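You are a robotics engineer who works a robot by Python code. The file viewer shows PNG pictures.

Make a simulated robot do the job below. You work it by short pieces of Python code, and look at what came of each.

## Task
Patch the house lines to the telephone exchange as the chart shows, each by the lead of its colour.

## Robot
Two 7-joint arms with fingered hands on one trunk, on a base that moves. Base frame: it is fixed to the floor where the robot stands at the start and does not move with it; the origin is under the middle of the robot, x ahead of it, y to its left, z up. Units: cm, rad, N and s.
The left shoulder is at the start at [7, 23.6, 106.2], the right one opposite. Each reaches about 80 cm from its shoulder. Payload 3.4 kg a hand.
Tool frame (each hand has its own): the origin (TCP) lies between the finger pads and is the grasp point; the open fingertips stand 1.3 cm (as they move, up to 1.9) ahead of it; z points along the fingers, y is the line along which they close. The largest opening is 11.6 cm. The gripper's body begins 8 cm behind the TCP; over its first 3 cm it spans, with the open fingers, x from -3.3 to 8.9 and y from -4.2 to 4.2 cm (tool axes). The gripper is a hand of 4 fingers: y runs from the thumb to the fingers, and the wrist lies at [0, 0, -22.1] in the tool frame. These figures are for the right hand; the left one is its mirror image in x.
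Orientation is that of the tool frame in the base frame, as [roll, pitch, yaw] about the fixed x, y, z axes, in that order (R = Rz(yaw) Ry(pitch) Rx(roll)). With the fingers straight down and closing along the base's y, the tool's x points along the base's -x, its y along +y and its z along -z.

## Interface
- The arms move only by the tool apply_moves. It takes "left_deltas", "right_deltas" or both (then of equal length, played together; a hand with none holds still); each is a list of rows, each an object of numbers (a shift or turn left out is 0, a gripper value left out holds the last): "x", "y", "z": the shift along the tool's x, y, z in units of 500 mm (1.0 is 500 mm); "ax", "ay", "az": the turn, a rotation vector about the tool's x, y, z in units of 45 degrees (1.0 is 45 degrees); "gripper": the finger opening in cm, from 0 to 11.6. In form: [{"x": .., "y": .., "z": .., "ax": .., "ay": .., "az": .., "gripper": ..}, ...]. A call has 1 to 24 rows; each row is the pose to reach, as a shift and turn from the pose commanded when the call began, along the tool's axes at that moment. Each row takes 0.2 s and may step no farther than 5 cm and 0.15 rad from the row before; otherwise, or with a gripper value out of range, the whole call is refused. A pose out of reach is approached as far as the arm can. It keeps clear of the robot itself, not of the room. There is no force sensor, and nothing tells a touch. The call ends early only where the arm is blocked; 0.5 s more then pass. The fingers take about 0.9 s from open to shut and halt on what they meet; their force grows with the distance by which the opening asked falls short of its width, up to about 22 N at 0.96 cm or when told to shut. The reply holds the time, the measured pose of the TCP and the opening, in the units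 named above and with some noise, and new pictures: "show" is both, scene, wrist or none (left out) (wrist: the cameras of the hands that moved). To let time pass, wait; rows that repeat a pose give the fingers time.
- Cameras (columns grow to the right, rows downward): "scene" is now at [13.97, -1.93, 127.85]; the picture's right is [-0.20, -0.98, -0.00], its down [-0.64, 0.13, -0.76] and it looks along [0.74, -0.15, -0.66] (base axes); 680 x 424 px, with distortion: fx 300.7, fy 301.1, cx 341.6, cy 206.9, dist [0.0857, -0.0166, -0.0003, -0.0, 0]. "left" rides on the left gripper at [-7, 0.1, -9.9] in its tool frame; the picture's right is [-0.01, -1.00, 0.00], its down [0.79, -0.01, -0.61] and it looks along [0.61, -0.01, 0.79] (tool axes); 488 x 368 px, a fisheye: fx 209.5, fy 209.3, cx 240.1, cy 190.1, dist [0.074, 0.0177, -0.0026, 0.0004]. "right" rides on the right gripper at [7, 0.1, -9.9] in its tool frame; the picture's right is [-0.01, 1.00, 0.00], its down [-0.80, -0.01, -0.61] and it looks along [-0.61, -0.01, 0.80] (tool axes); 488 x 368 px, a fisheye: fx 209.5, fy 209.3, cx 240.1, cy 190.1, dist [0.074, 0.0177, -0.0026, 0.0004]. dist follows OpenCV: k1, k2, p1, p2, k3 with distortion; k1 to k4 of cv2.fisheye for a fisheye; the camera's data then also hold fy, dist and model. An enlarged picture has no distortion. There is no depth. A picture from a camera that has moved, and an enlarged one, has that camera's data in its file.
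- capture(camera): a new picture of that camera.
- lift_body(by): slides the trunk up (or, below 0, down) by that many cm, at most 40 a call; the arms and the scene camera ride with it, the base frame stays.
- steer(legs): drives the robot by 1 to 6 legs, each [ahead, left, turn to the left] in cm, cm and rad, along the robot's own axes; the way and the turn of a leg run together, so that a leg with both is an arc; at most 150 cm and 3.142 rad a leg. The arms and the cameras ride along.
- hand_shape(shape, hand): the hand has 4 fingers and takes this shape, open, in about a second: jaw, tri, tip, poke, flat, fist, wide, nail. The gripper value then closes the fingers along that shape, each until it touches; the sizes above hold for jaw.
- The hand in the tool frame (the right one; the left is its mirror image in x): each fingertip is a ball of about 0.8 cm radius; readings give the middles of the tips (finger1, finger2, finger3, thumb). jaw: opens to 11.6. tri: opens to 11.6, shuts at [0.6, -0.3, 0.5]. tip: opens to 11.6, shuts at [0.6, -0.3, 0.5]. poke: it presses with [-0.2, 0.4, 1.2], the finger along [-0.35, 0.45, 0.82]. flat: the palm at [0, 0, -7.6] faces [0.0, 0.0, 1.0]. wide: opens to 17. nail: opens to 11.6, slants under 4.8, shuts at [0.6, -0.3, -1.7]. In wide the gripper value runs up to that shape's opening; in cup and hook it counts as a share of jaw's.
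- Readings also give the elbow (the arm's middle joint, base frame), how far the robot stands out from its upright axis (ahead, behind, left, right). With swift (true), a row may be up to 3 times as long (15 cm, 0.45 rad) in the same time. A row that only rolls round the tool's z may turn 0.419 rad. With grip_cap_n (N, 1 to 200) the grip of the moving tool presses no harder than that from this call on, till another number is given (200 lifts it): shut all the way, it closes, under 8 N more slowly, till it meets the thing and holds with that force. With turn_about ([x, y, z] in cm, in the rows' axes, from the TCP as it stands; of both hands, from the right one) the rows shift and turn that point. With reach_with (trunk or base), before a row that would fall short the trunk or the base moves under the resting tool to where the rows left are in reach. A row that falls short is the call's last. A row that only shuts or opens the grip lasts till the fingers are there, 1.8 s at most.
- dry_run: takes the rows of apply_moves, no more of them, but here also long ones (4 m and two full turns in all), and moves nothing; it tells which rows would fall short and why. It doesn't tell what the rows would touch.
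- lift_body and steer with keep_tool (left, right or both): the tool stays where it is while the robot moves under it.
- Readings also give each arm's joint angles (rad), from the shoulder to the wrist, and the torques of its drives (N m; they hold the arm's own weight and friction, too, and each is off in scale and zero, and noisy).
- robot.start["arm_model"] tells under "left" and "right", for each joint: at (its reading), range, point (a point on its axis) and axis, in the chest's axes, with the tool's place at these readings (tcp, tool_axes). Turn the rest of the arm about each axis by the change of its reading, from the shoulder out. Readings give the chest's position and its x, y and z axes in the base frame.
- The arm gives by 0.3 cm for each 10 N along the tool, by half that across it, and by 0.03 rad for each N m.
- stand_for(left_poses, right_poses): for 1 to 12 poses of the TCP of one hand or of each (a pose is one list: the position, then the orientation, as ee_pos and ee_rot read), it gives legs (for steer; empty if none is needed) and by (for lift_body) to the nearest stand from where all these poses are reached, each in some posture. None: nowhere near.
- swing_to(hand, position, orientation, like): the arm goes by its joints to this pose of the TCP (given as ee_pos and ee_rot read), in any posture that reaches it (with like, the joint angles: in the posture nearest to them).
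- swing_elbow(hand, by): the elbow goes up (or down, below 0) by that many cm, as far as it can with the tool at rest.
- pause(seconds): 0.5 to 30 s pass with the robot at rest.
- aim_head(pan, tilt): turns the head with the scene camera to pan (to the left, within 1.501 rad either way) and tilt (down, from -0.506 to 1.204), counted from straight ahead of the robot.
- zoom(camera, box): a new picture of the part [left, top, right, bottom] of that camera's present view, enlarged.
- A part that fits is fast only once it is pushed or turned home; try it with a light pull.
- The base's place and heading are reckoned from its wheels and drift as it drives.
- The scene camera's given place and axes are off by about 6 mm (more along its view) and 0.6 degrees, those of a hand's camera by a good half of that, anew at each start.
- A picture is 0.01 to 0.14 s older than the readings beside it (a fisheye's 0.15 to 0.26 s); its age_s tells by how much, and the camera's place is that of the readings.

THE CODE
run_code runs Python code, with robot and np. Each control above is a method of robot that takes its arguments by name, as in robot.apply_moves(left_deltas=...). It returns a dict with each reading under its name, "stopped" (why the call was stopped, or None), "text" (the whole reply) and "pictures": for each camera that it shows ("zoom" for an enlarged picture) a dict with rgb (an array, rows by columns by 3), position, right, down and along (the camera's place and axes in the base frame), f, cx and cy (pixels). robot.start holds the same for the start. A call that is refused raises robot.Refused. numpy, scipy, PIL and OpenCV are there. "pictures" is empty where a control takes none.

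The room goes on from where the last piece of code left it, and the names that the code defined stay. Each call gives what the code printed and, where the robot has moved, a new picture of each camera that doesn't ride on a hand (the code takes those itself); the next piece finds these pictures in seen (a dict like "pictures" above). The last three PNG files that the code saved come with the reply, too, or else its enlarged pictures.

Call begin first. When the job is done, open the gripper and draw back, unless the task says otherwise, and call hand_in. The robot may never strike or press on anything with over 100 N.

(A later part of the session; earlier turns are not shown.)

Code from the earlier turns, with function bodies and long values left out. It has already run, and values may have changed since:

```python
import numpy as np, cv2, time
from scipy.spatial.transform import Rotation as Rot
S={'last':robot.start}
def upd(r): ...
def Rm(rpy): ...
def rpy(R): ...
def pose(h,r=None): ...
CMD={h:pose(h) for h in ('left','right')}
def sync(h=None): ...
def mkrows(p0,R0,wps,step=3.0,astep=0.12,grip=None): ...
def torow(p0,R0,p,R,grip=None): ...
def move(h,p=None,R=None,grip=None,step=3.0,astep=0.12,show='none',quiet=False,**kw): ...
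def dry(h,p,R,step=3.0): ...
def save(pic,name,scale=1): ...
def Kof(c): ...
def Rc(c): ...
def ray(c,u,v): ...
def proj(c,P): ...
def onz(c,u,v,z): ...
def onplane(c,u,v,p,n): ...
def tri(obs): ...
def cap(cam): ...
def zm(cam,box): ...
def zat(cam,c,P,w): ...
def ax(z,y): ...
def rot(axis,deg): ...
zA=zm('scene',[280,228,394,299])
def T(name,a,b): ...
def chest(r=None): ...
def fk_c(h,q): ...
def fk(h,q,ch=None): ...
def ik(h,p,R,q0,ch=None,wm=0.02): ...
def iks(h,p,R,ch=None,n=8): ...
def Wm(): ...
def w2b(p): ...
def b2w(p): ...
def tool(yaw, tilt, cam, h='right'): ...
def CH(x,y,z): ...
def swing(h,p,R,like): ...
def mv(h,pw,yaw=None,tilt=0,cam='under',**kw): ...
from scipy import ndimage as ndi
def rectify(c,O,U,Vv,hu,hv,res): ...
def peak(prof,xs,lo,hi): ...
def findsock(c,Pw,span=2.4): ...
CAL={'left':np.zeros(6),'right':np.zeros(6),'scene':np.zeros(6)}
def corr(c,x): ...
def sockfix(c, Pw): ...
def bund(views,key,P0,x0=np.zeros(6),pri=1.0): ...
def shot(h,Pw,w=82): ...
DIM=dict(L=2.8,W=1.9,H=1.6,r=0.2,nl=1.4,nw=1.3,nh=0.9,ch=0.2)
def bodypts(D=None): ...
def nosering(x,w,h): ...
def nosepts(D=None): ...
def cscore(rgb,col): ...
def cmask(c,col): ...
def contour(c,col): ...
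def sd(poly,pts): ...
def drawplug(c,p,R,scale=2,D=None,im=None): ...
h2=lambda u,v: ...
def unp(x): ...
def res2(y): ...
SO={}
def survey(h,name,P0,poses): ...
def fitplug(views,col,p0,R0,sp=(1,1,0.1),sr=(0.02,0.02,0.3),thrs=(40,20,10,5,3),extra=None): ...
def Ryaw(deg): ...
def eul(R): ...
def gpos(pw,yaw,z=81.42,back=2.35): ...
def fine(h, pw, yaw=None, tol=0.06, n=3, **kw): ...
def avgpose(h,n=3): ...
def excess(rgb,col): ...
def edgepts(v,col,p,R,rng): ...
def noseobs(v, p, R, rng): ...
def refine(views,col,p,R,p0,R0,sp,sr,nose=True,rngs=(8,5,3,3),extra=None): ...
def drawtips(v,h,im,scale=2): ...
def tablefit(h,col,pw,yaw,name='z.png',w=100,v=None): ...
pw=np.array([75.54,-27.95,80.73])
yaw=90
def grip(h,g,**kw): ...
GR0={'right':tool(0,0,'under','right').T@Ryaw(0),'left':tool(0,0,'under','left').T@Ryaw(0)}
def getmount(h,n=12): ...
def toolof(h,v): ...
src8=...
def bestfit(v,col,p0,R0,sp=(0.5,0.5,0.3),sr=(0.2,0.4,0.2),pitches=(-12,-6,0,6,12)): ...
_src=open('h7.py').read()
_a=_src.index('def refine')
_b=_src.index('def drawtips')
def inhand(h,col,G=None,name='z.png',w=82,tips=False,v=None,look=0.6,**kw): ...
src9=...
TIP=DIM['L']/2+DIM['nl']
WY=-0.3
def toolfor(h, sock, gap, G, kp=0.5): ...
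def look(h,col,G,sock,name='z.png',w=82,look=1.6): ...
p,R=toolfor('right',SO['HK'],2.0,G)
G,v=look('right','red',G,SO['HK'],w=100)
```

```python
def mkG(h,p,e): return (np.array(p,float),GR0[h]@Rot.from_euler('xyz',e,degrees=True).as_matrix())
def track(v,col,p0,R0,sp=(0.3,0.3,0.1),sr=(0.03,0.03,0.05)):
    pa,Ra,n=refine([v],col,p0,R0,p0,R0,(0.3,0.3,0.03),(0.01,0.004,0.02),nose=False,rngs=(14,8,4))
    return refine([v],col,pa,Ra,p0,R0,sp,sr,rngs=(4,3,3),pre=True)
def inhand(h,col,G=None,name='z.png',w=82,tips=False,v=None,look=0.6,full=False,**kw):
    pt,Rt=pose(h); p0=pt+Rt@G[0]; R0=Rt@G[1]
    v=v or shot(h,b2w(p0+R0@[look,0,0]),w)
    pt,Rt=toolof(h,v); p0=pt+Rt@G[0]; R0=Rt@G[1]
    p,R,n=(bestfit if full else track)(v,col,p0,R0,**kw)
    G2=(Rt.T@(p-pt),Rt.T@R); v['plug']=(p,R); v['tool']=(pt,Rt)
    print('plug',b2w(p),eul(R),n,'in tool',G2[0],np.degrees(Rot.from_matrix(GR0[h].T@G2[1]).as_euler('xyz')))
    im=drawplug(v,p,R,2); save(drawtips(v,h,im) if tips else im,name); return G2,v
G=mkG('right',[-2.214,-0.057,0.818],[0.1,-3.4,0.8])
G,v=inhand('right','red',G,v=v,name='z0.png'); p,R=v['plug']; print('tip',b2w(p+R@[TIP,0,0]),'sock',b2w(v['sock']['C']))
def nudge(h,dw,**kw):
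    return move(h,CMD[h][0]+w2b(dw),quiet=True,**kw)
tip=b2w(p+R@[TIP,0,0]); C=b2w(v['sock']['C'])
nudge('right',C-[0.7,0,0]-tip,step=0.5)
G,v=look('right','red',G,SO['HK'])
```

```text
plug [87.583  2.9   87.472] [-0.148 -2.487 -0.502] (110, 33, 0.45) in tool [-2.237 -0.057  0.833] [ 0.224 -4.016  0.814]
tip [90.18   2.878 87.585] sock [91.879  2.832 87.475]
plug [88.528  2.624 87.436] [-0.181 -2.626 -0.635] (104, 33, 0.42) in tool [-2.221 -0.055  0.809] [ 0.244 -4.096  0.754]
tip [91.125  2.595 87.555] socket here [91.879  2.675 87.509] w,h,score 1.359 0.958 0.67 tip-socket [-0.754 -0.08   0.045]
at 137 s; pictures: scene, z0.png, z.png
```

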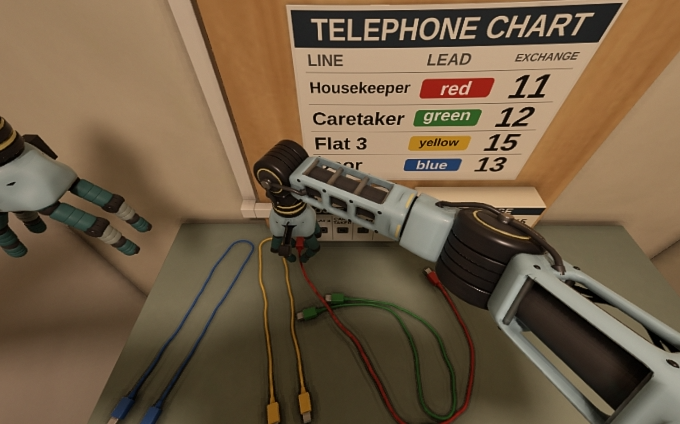

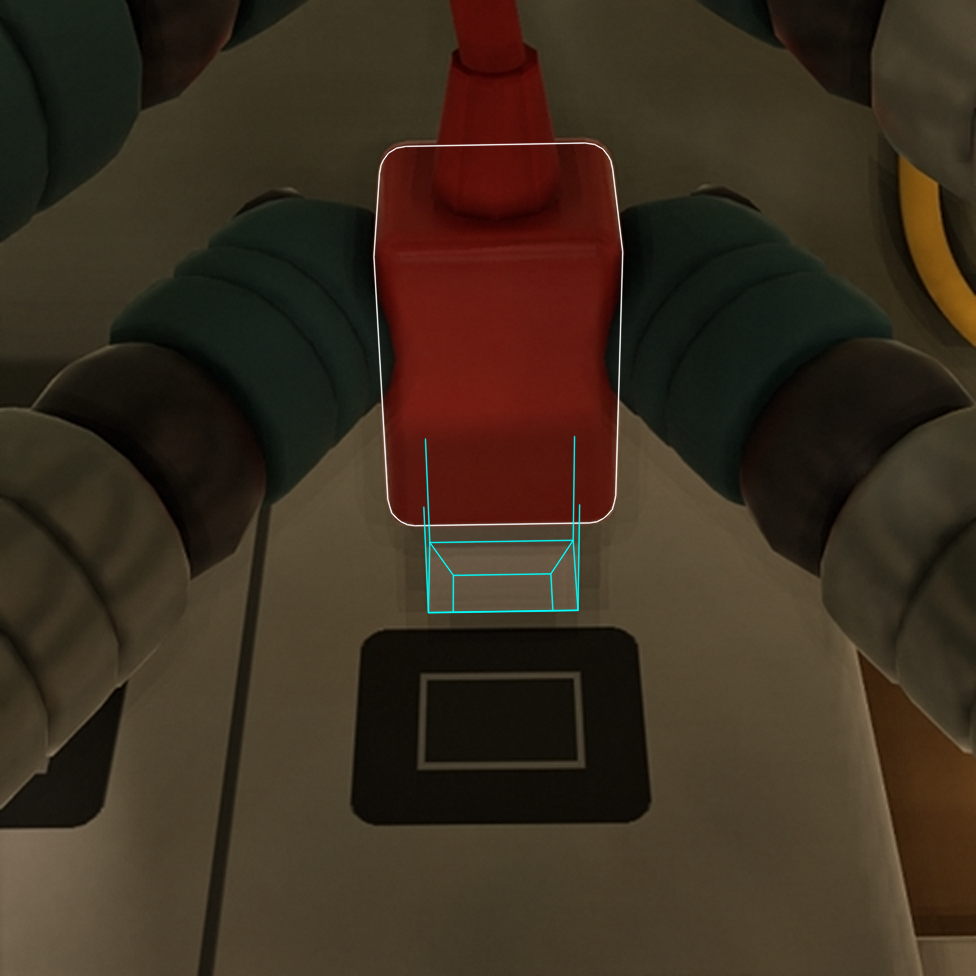

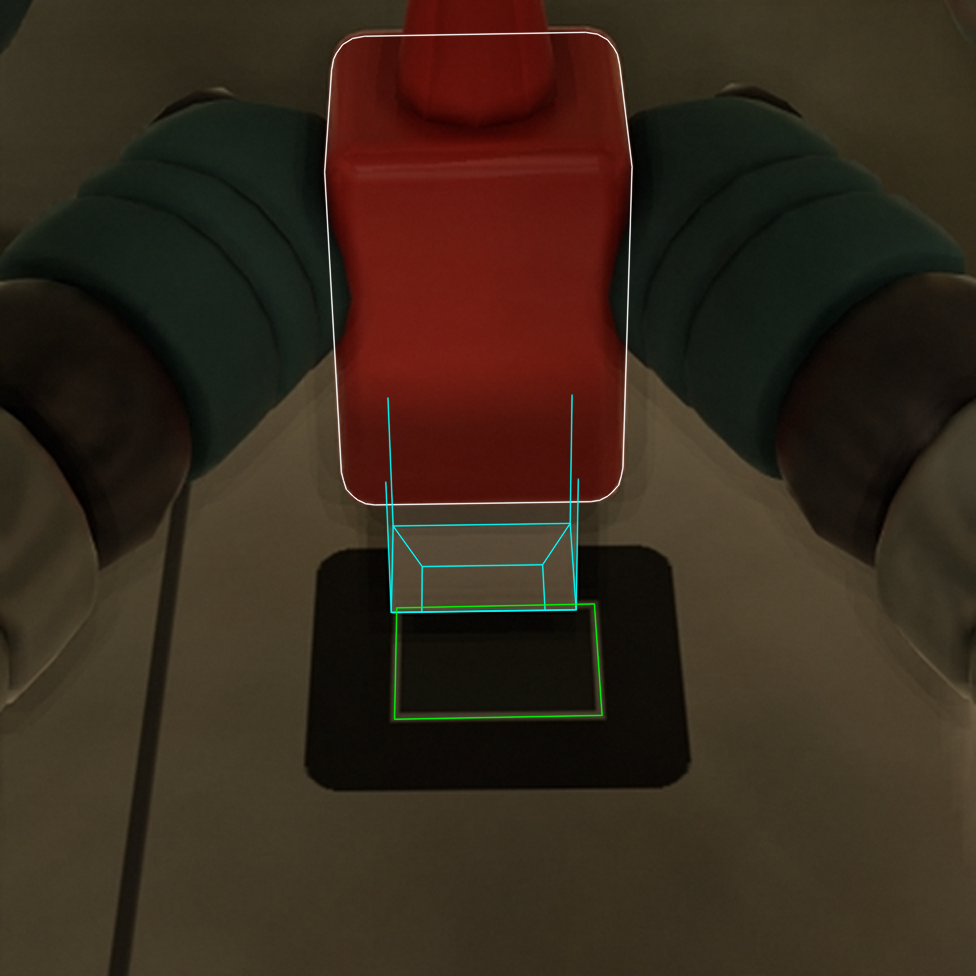

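```python
nudge('right',[0.2,0.07,-0.03],step=0.3)
nudge('right',[1.2,0,0],step=0.25)
def status(h,col,G,sock,name='z.png'):
    G,v=inhand(h,col,G,name=name,look=1.2); p,R=v['plug']; fr=b2w(p+R@[DIM['L']/2,0,0])
    print('front-face to socket',fr-sock,'tcp lag',b2w(pose(h)[0]-CMD[h][0]),'torq',S['last'][h+'_joint torques'],'tips',S['last'][h+'_fingertips'][1:3])
    return G,v
G,v=status('right','red',G,SO['HK'])
```

```text
plug [89.823  2.809 87.343] [-0.006 -2.928 -0.327] (106, 14, 0.44) in tool [-2.196 -0.057  0.853] [ 0.257 -4.522  0.914]
front-face to socket [-0.757  0.037 -0.164] tcp lag [ 0.041 -0.02  -0.068] torq [15.37, -2.15, 4.0, 2.13, -0.59, -0.32, -0.04] tips [[-1.87, 1.39, 0.5], [-1.93, -1.28, 0.54]]
at 140 s; pictures: scene, z.png
```

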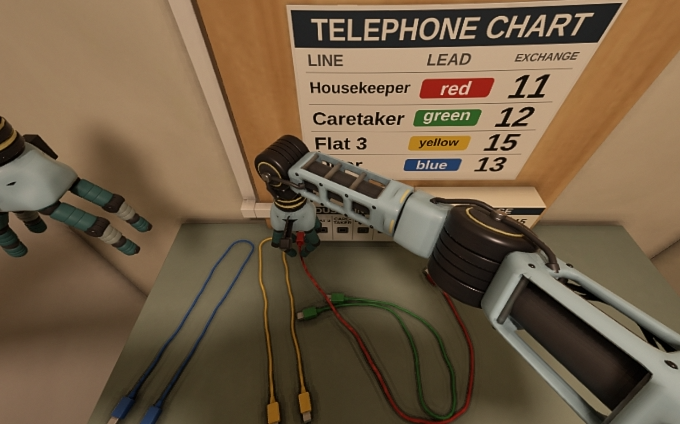

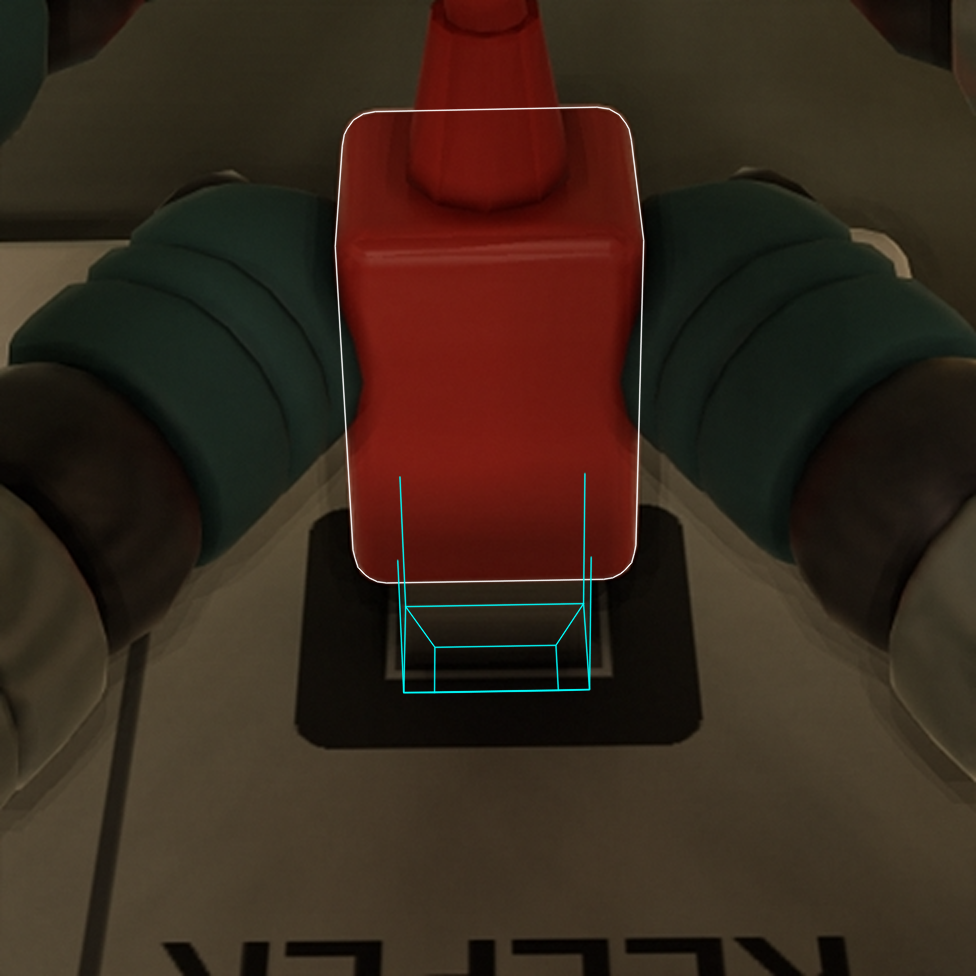

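```python
def force(h,T0=None):
    r=S['last']; q=r[h+'_joint angles']; p,R,pts=fk(h,q); J=[]
    for i in range(7):
        q2=np.array(q,float); q2[i]+=1e-4; J.append((fk(h,q2)[0]-p)/1e-4/100)
    J=np.array(J)@Wm(); t=np.array(r[h+'_joint torques'])-(T0 if T0 is not None else np.array([0,0,0,0,0.12,0.03,0]))
    return np.linalg.lstsq(J[4:6,:2],t[4:6],rcond=None)[0]
print(force('right'))
for i in range(4):
    nudge('right',[0.22,0,0.01],step=0.12); F=force('right'); print(b2w(pose('right')[0]),b2w(pose('right')[0]-CMD['right'][0]),F,S['last']['right_joint torques'])
    if F[0]>22: break
G,v=status('right','red',G,SO['HK'])
```

```text
[ 3.564 -0.305]
[87.901  2.932 88.18 ] [ 0.19   0.017 -0.068] [4.072 0.125] [16.07, -2.3, 4.13, 1.98, -0.63, -0.47, -0.04]
[87.927  2.865 88.32 ] [-0.003 -0.051  0.062] [6.19  0.726] [16.82, -1.99, 4.22, 1.89, -0.95, -0.84, -0.11]
[88.017  2.974 88.4  ] [-0.134  0.059  0.132] [8.812 0.966] [17.74, -1.06, 4.34, 1.59, -1.4, -1.21, -0.11]
[88.198  2.871 88.38 ] [-0.173 -0.044  0.102] [11.713  1.416] [18.85, -0.47, 4.43, 1.25, -1.87, -1.66, -0.12]
plug [90.315  2.807 87.397] [ 0.196 -1.618 -1.311] (106, 0, 0.42) in tool [-2.116 -0.067  0.896] [ 0.517 -3.504  0.068]
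front-face to socket [-0.265  0.012 -0.14 ] tcp lag [-0.144 -0.031  0.102] torq [18.41, -0.57, 4.28, 1.38, -1.9, -1.57, -0.09] tips [[-1.87, 1.39, 0.5], [-1.93, -1.28, 0.54]]
at 144 s; pictures: scene, z.png
```

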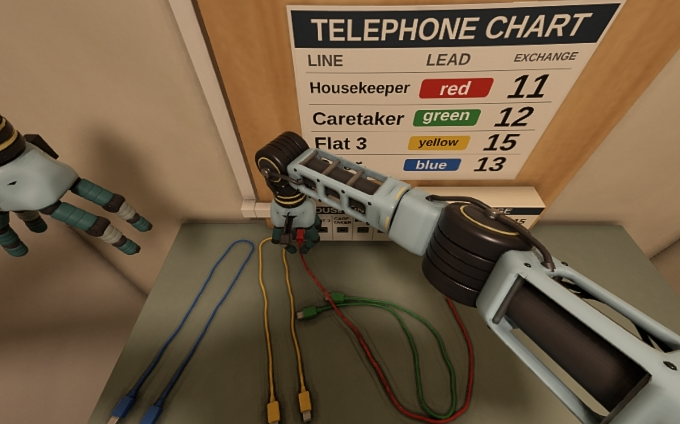

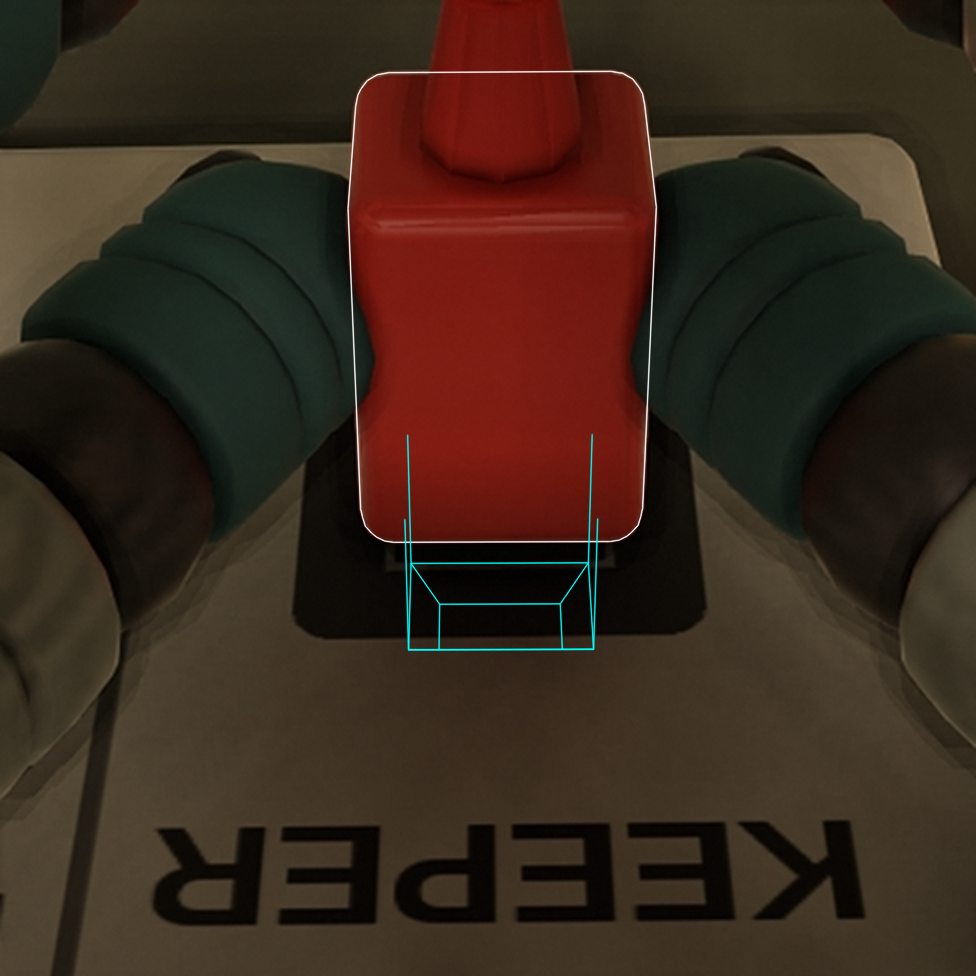

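```python
def gapof(v,sock):
    # gap between plug body and socket face from the bezel's upper edge seen in the same picture
    p,R=v['plug']; O=w2b(sock); U=w2b([0,-1,0]); Vv=np.array([0,0,-1.])
    im,us,vs=rectify(v,O,U,Vv,1.6,1.8,100); g=im.astype(float).mean(2)[:,np.abs(us)<0.6].mean(1)
    d=-ndi.gaussian_filter1d(g,2,order=1); m=(vs>-1.6)&(vs<-0.6); e=vs[m][np.argmax(d[m])]
    E=O+Vv*e; o,dr=ray(v,*proj(v,E)[0]); zt=(p+R@[DIM['L']/2,0,0])[2]+1.06
    X=o+dr*(zt-o[2])/dr[2]; return round(float(b2w(X)[0]-b2w(p+R@[DIM['L']/2,0,0])[0]),3)
print('gap',gapof(v,SO['HK']))
for i in range(4):
    nudge('right',[0.15,0,0],step=0.08); F=force('right'); print(b2w(pose('right')[0]),b2w(pose('right')[0]-CMD['right'][0]),F)
    G,v=inhand('right','red',G,look=1.2); print('gap',gapof(v,SO['HK']))
    if F[0]>22: break
save(v['full'],'r.png',1.5)
```

```text
gap 0.327
[88.475  3.019 88.3  ] [-0.046  0.104  0.022] [ 8.232 -0.488]
plug [90.643  2.748 87.476] [ 0.027 -1.623 -0.637] (107, 0, 0.42) in tool [-2.118 -0.055  0.878] [ 0.336 -3.376  0.67 ]
gap 0.059
[88.527  3.005 88.33 ] [-0.144  0.089  0.052] [ 8.899 -0.08 ]
plug [90.807  2.789 87.389] [ 0.015 -1.111 -0.489] (106, 0, 0.4) in tool [-2.114 -0.054  0.883] [ 0.307 -2.871  0.75 ]
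gap 0.005
[88.593  2.74  88.27 ] [-0.228 -0.176 -0.008] [11.341  0.517]
plug [90.653  2.739 87.483] [ 0.106 -1.185 -0.347] (105, 0, 0.39) in tool [-2.094 -0.063  0.887] [ 0.42  -3.031  0.861]
gap -0.01
[88.613  2.742 88.27 ] [-0.358 -0.174 -0.008] [15.254  1.27 ]
plug [90.666  2.739 87.474] [-0.    -1.385 -0.357] (105, 0, 0.39) in tool [-2.072 -0.066  0.884] [ 0.319 -3.312  0.861]
gap -0.019
at 152 s; pictures: scene, z.png, r.png
```

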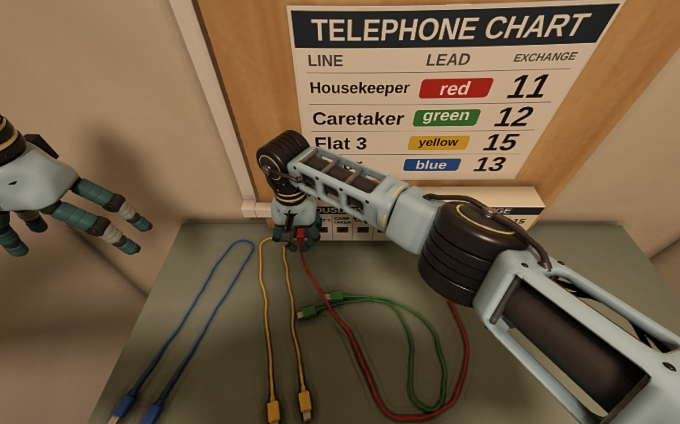

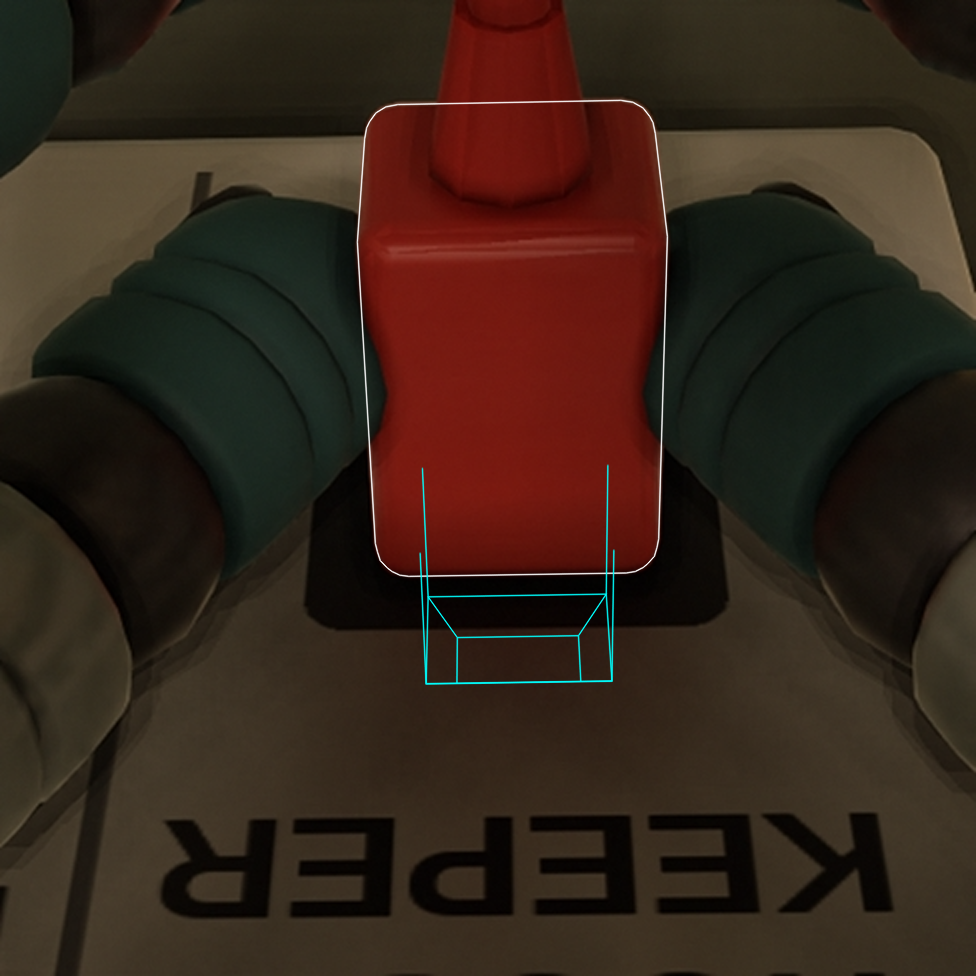

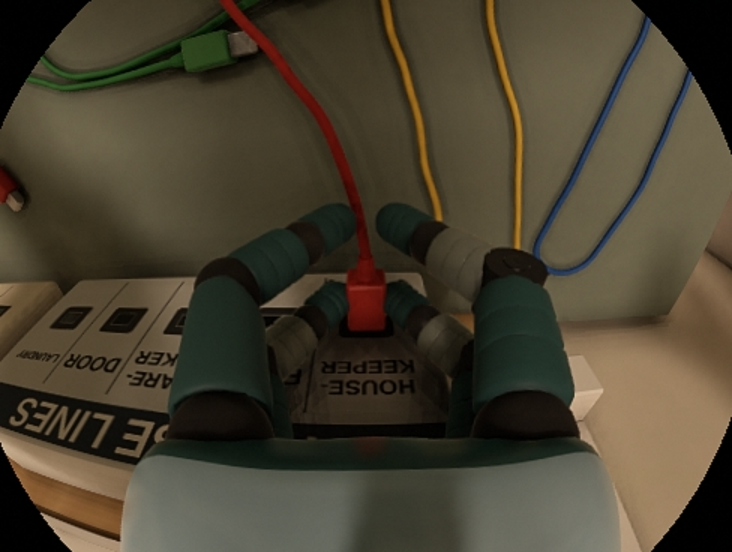

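```python
nudge('right',[-0.5,0,0],step=0.15); print(force('right'))
for i in range(4):
    nudge('right',[-0.12,0,0],step=0.1); F=force('right'); print(F)
    if F[0]<-2.5: break
G,v=inhand('right','red',G,look=1.2); print('gap',gapof(v,SO['HK']))
nudge('right',[0.2,0,0],step=0.1); print(force('right'))
```

```text
[ 5.686 -1.103]
[ 2.761 -1.722]
[-1.454 -1.639]
[-3.806 -1.46 ]
plug [90.779  2.717 87.492] [ 0.041 -1.887 -0.077] (105, 0, 0.39) in tool [-2.198 -0.049  0.887] [ 0.355 -3.273  1.101]
gap -0.015
[-1.129  0.094]
at 157 s; pictures: scene, z.png
```

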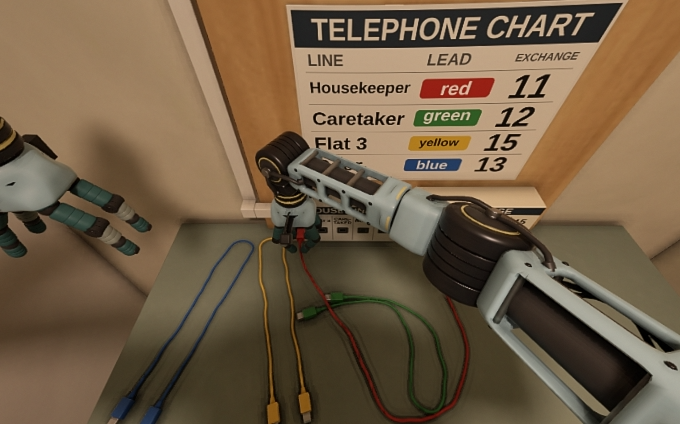

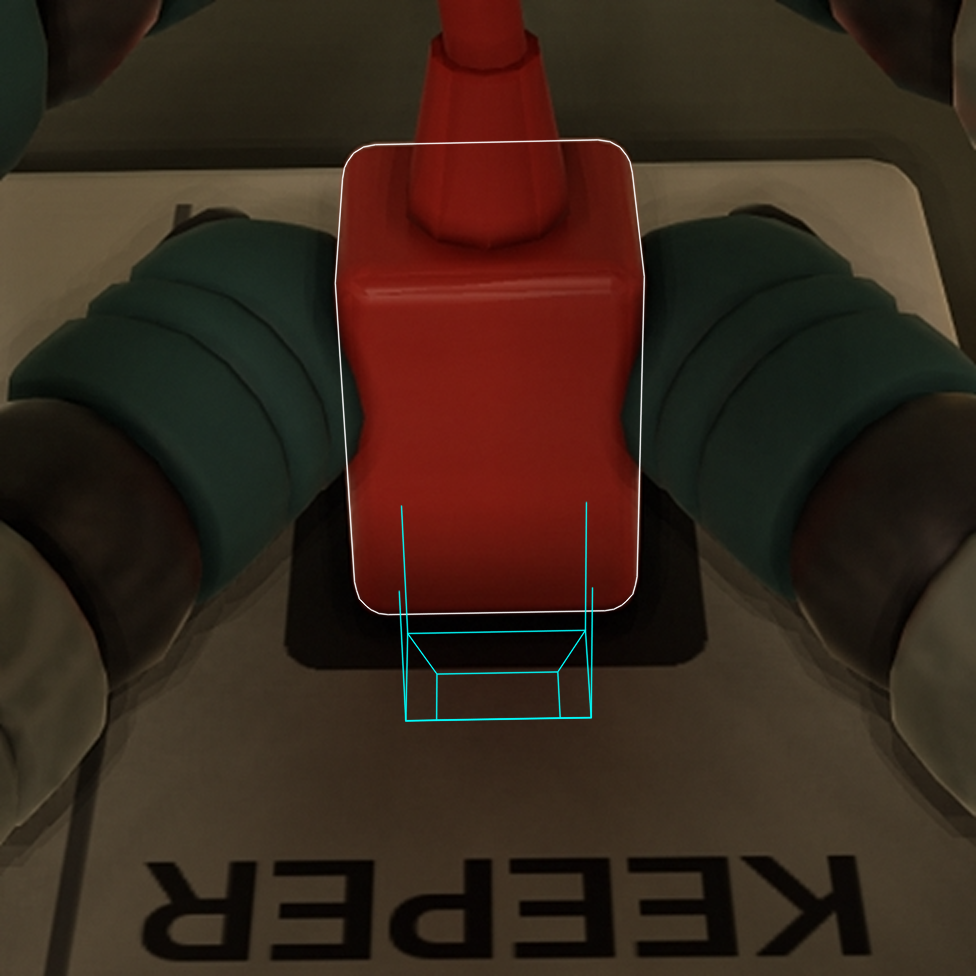

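```python
nudge('right',[0.08,0,0],step=0.1)
grip('right',2.5)
nudge('right',[-0.6,0,2.5],step=0.6)
nudge('right',[-4,0,4],step=1.5)
v=shot('right',SO['HK'],100); save(v,'z.png',1.5)
mv('right',[76,-20,100],30)
c=corr(cap('right'),CAL['right']); save(c,'r.png',2)
mv('right',[72,-48,102],40)
```

```text
width 2.31 [[1.89, 2.05, 0.49], [-1.92, 1.56, 0.3], [-1.89, -1.46, 0.12], [1.89, -1.99, 0.47]]
right [ 76.113 -20.136 100.15 ] err [ 0.113 -0.136  0.15 ] q [ 1.25  0.83 -1.2   2.18 -1.68  1.8   2.36] g 2.46 
right [ 71.982 -48.051 101.97 ] err [-0.018 -0.051 -0.03 ] q [ 1.2   1.79 -1.14  2.17 -1.47  1.58  1.27] g 2.46
at 170 s; pictures: scene, z.png, r.png
```

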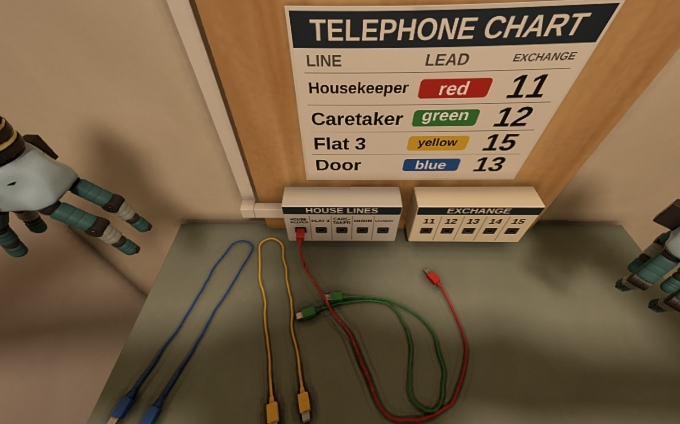

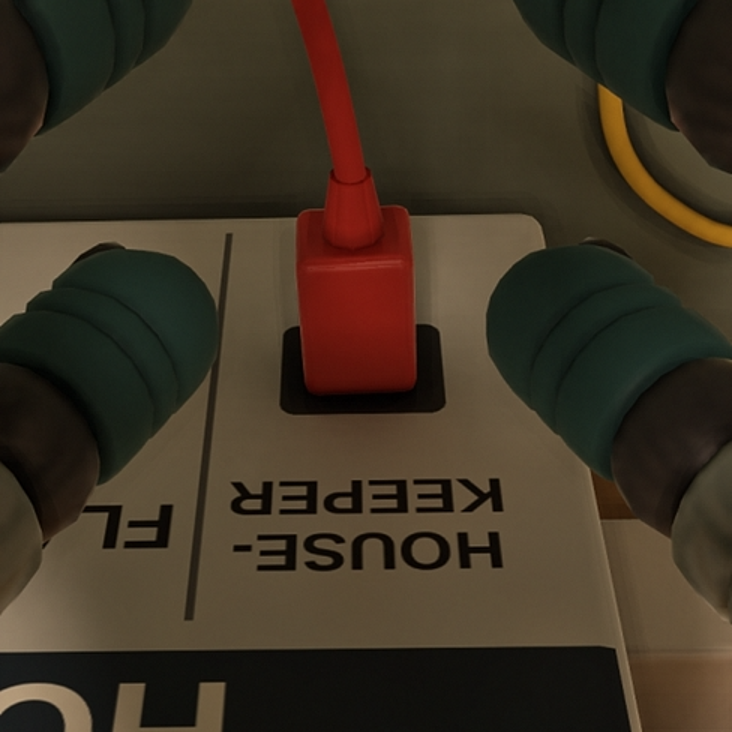

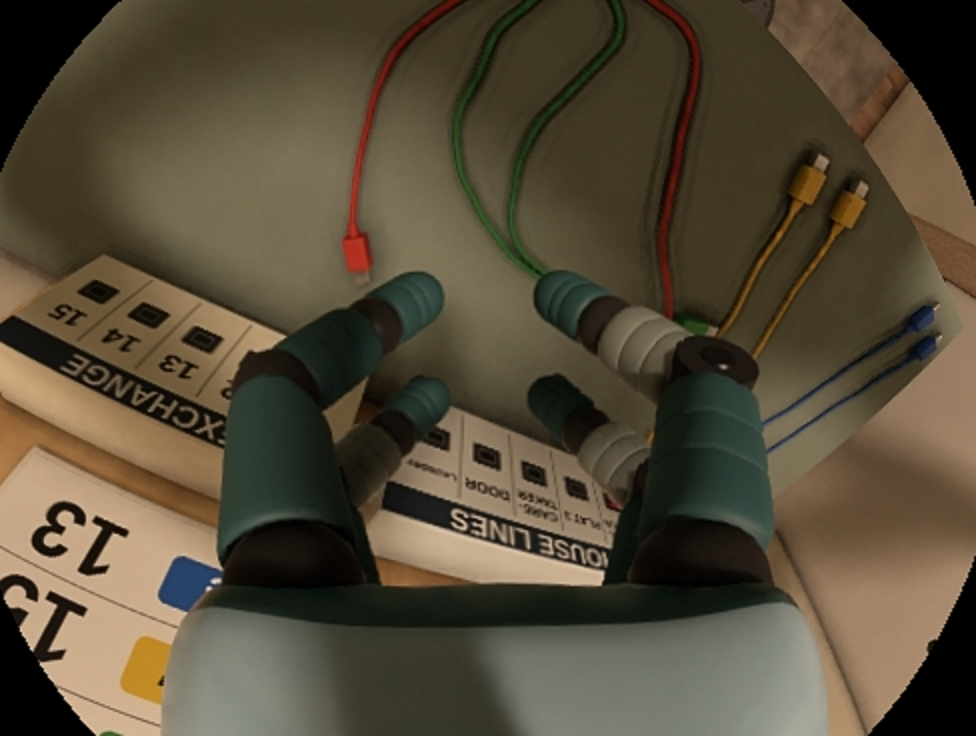

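```python
sc=seen['scene']
pw=b2w(onz(sc,433,277,81.2)); nz=b2w(onz(sc,426,269,81)); print(pw,nz)
def multi(h,names,poses):
    obs={n:[] for n in names}
    for pw_,yaw_ in poses:
        mv(h,pw_,yaw_)
        for n,P0 in names.items():
            try:
                v=shot(h,P0); f=sockfix(v,P0)
                if f['sc']>0.75 and abs(f['w']-1.37)<0.05 and abs(f['h']-0.98)<0.05: obs[n].append((v,*f['uv'])); print('  ',n,b2w(f['C']),round(f['w'],3),round(f['h'],3))
            except Exception as e: pass
    for n in names:
        if len(obs[n])>1: P,e=tri(obs[n]); print(n,b2w(P),e); SO[n]=b2w(P)
multi('right',{'11':[91.7,-25.1,87.5],'12':[91.7,-29.7,87.5]},[([82,-33,90],15),([85,-27.4,97],0),([85,-27.4,89],0)])
mv('right',[80,-28,89],30,grip=3.3)
v=shot('right',pw,120); save(v,'z.png',2); save(v['full'],'r.png',1.5)
```

```text
[ 84.482 -26.225  81.2  ] [ 86.55  -25.138  81.   ]
right [ 82.192 -33.078  90.01 ] err [ 0.192 -0.078  0.01 ] q [ 1.05  1.1  -1.25  1.93 -1.84  1.52  2.12] g 2.46 
   11 [ 91.7   -25.178  87.634] 1.359 0.975
   12 [ 91.7   -29.752  87.571] 1.361 0.977
right [ 85.096 -27.514  97.04 ] err [ 0.096 -0.114  0.04 ] q [ 1.2   0.88 -1.18  1.83 -1.78  1.73  2.46] g 2.46 
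   11 [ 91.7   -25.124  87.597] 1.361 0.975
   12 [ 91.7   -29.715  87.539] 1.365 0.974
right [ 85.314 -27.382  88.97 ] err [ 0.314  0.018 -0.03 ] q [ 1.09  0.87 -1.28  1.78 -1.89  1.55  2.45] g 2.46 
   11 [ 91.7   -25.185  87.637] 1.356 0.967
   12 [ 91.7   -29.762  87.576] 1.358 0.97
11 [ 91.702 -25.16   87.624] [0.01, 0.04, 0.03]
12 [ 91.69  -29.743  87.574] [0.01, 0.03, 0.02]
right [ 80.127 -28.068  88.92 ] err [ 0.127 -0.068 -0.08 ] q [ 1.06  1.01 -1.31  2.01 -1.88  1.52  2.02] g 3.2
at 180 s; pictures: scene, z.png, r.png
```

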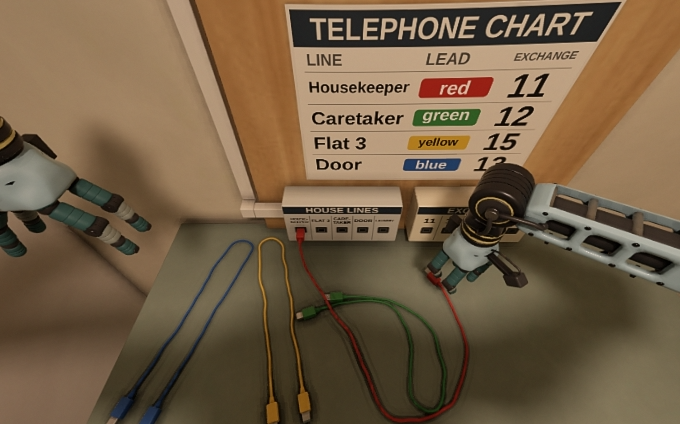

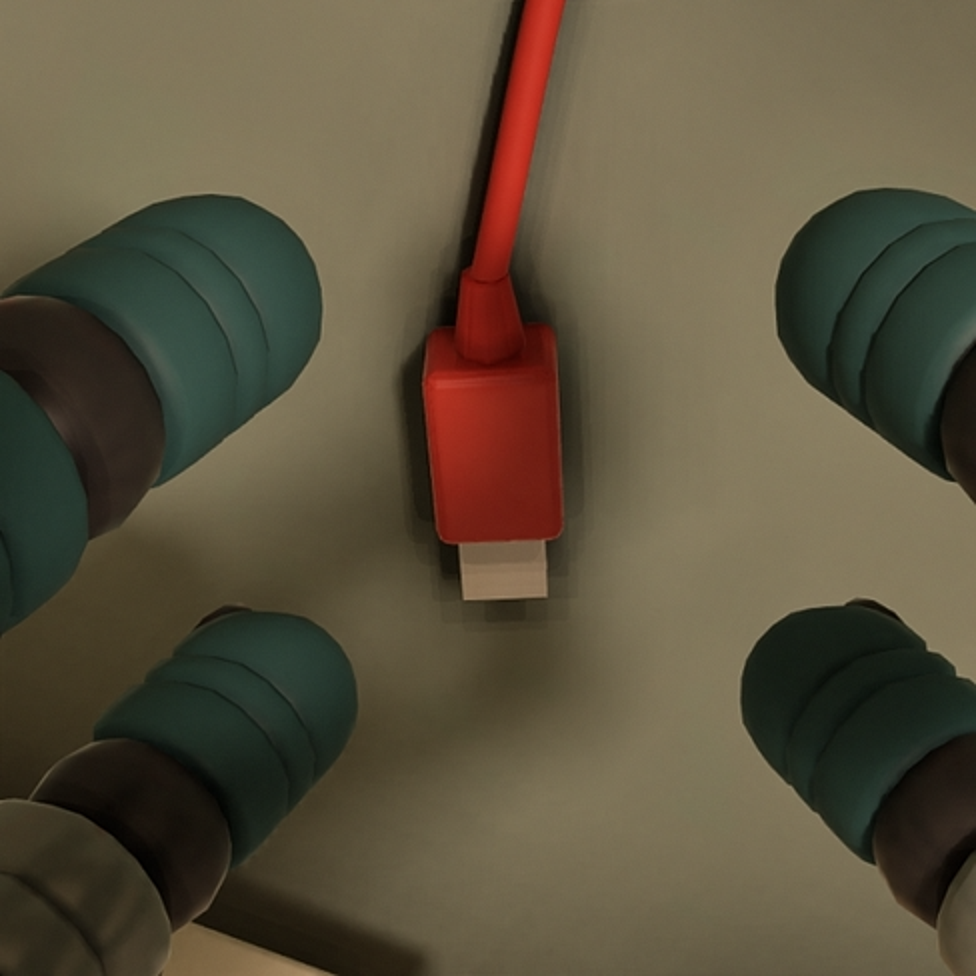

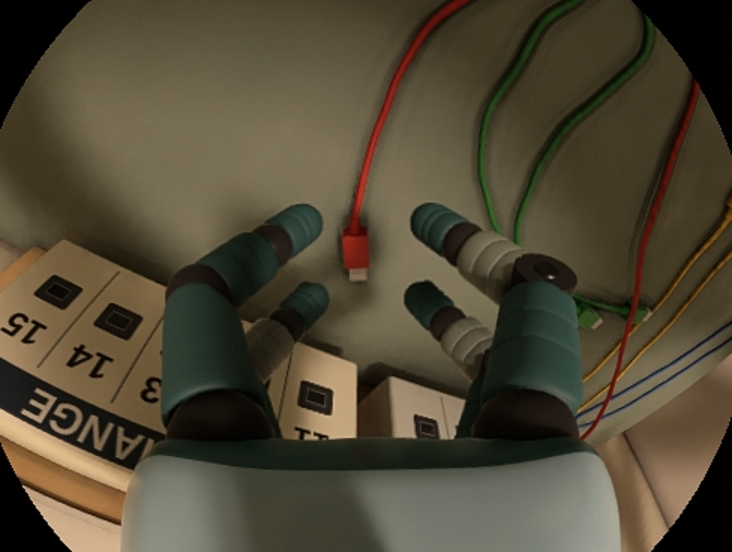

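```python
def tablefit(h,col,pw,yaw,name='z.png',w=100,v=None,px=None):
    v=v or shot(h,pw,w)
    if px is not None: pw=b2w(onz(v,px[0]/2,px[1]/2,80.73))
    p0=w2b([pw[0],pw[1],80.73]); R0=Ryaw(yaw)
    p,R,n=fitplug([v],col,p0,R0,sp=(1,1,0.02))
    p,R,n=refine([v],col,p,R,p0,R0,(1,1,0.05),(0.02,0.02,0.3))
    print('plug',b2w(p),eul(R),n); save(drawtips(v,h,drawplug(v,p,R,2)),name); return b2w(p),eul(R)[2],v
pw,yaw,v=tablefit('right','red',pw,33,v=v,px=(494,432))
YO={'right':0.05,'left':0.0}
def gpos(pw,yaw,z=81.42,back=2.3,h='right'):
    d=np.array([np.cos(np.radians(yaw)),np.sin(np.radians(yaw)),0]); g=np.array(pw)-back*d+YO[h]*np.array([-d[1],d[0],0]); g[2]=z; return g
mv('right',gpos(pw,yaw,83.5),yaw,step=1.5)
pw,yaw,v=tablefit('right','red',pw,yaw,name='z0.png')
def pick(h,col,pw,yaw,z=81.35,lift=3):
    fine(h,gpos(pw,yaw,z,h=h),yaw,step=0.7,n=1)
    grip(h,2.1); grip(h,0.7)
    sx=-1 if h=='right' else 1
    nudge(h,[0,0,lift],step=0.8)
    G=mkG(h,[sx*2.27,-0.05 if h=='right' else 0,0.8],[0,0,0])
    return inhand(h,col,G,full=True)
G,v=pick('right','red',pw,yaw); save(v['full'],'r.png',1.5)
```

```text
plug [ 83.813 -26.6    80.66 ] [ 0.119  1.478 32.25 ] (121, 35, 0.38)
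right [ 81.965 -27.865  83.46 ] err [ 0.125 -0.08  -0.04 ] q [ 1.    0.93 -1.36  1.85 -1.97  1.42  1.93] g 3.2 
plug [ 83.872 -26.613  80.731] [ 0.413  0.336 32.405] (121, 34, 0.25)
right at [ 82.108 -27.915  81.35 ] err [ 0.204 -0.112  0.   ] eul [-179.851   -0.057 -148.11 ] g 3.19
width 2.09 [[1.9, 1.82, 0.54], [-1.86, 1.89, 0.51], [-1.91, -1.94, 0.46], [1.99, -1.92, 0.58]]
width 1.12 [[1.93, 0.82, 0.21], [-1.88, 1.4, 0.36], [-1.91, -1.38, 0.37], [1.83, -0.87, 0.24]]
plug [ 83.852 -26.72   83.591] [ 0.112  1.453 29.868] (120, 25, 0.51) in tool [-2.115 -0.078  0.811] [ 0.177  1.543 -2.181]
at 190 s; pictures: scene, z0.png, z.png, r.png
```

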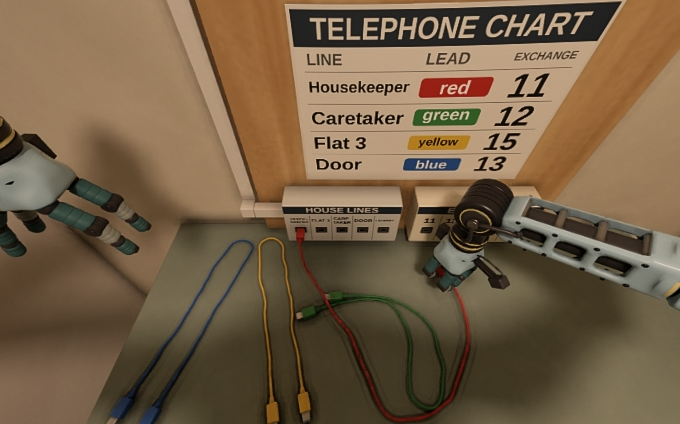

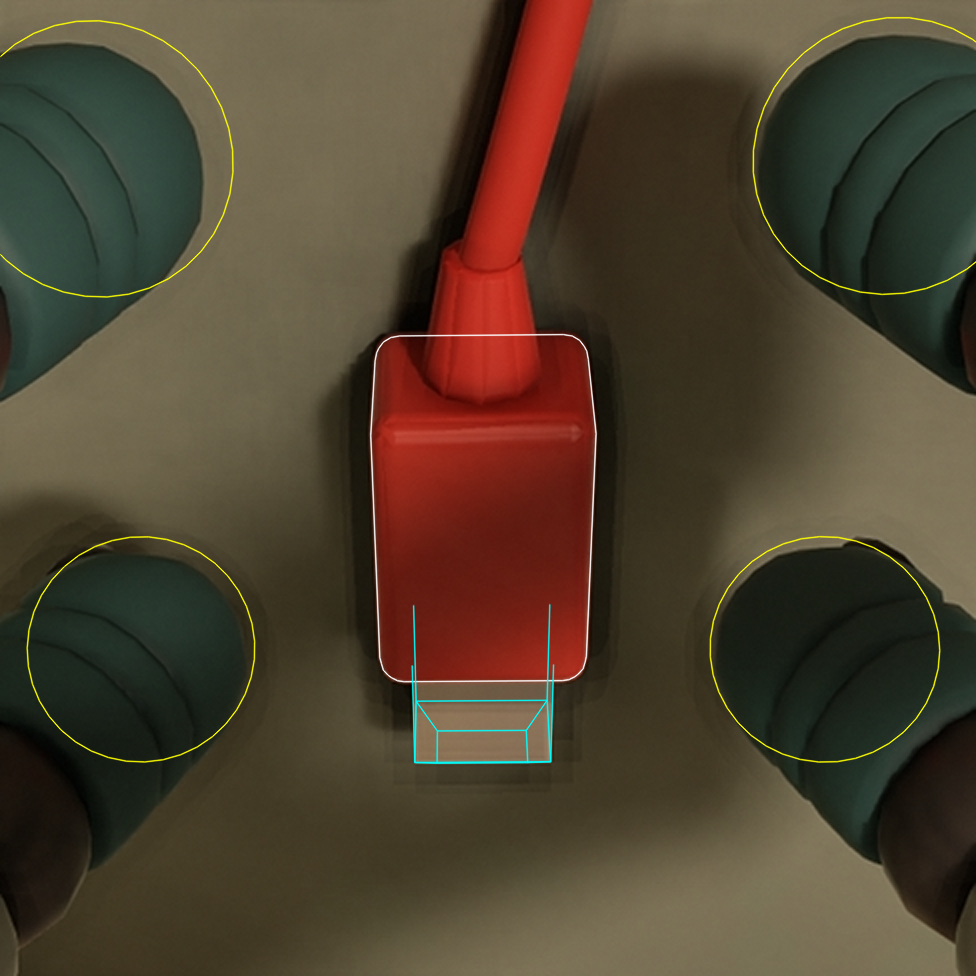

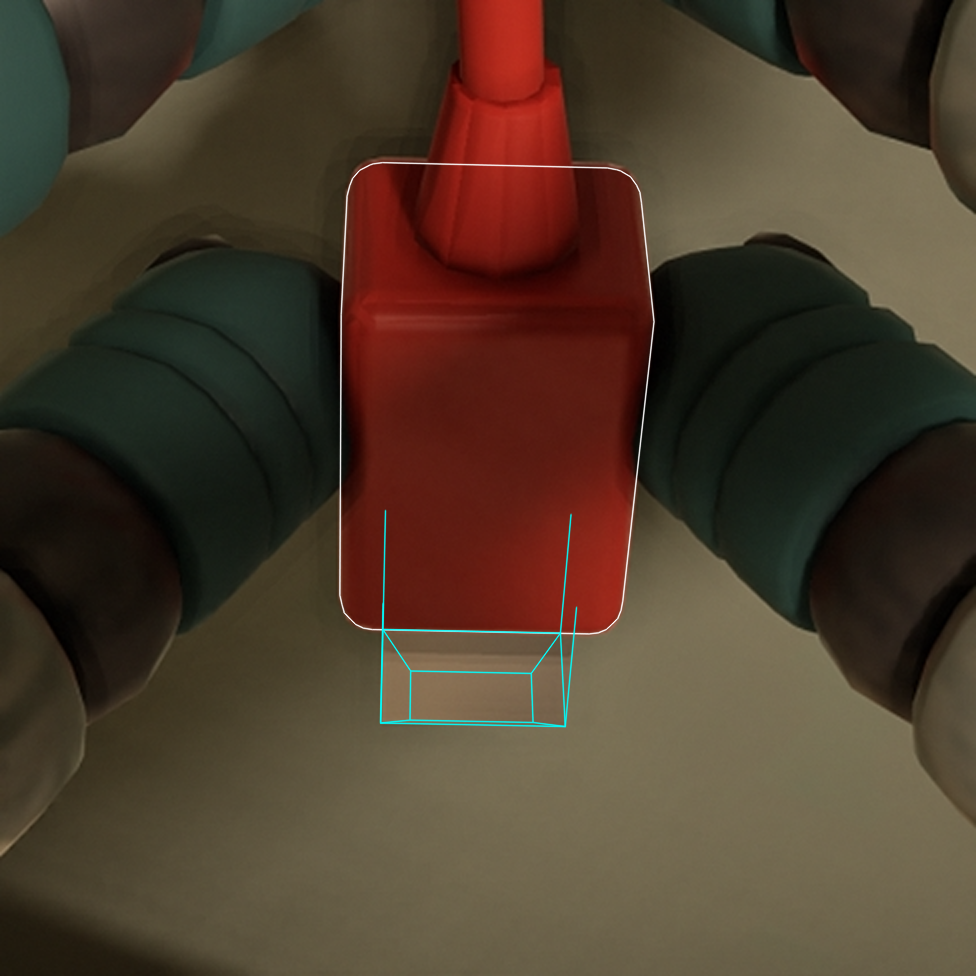

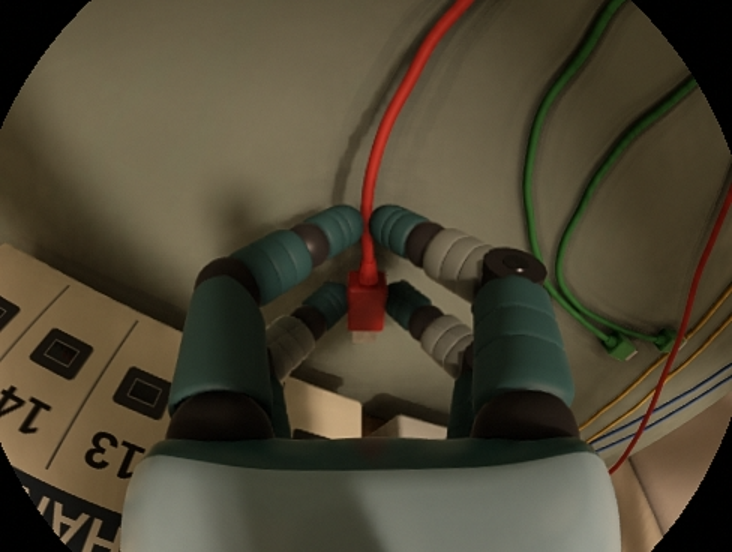

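```python
def approach(h,col,G,name):
    p,R=toolfor(h,SO[name],4.0,G); move(h,p,R,step=1.5,astep=0.08,quiet=True)
    G,v=inhand(h,col,G,name='z0.png',full=True)
    p,R=toolfor(h,SO[name],1.8,G); move(h,p,R,step=0.7,quiet=True)
    G,v=look(h,col,G,SO[name],name='z1.png',w=90)
    return G,v
def closein(h,col,G,name,v,gap=0.8):
    C=b2w(v['sock']['C']); d=C-[gap,0,0]-v['tip']; assert abs(d[1])<0.6 and abs(d[2])<0.6
    nudge(h,d,step=0.4); return look(h,col,G,SO[name])
mv('right',[82,-27,87],20,step=1.5)
G,v=approach('right','red',G,'11')
G,v=closein('right','red',G,'11',v)
```

```text
right [ 82.026 -26.955  87.05 ] err [0.026 0.045 0.05 ] q [ 1.05  0.93 -1.33  1.9  -1.92  1.5   2.17] g 0.61 
plug [ 85.341 -25.098  87.756] [-0.362 -2.101  0.232] (117, 32, 0.48) in tool [-2.129 -0.075  0.873] [-0.007 -1.352 -1.797]
plug [ 87.478 -25.151  87.655] [ 0.079 -1.004 -0.188] (115, 33, 0.46) in tool [-2.136 -0.073  0.878] [ 0.047 -1.534 -1.706]
tip [ 90.077 -25.16   87.701] socket here [ 91.702 -25.195  87.477] w,h,score 1.359 0.973 0.89 tip-socket [-1.625  0.035  0.224]
plug [ 88.331 -25.203  87.597] [-0.107 -0.91  -0.207] (109, 33, 0.44) in tool [-2.133 -0.071  0.864] [-0.055 -1.391 -1.655]
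tip [ 90.931 -25.212  87.638] socket here [ 91.702 -25.23   87.63 ] w,h,score 1.349 1.014 0.67 tip-socket [-0.772  0.018  0.008]
at 200 s; pictures: scene, z0.png, z1.png, z.png
```

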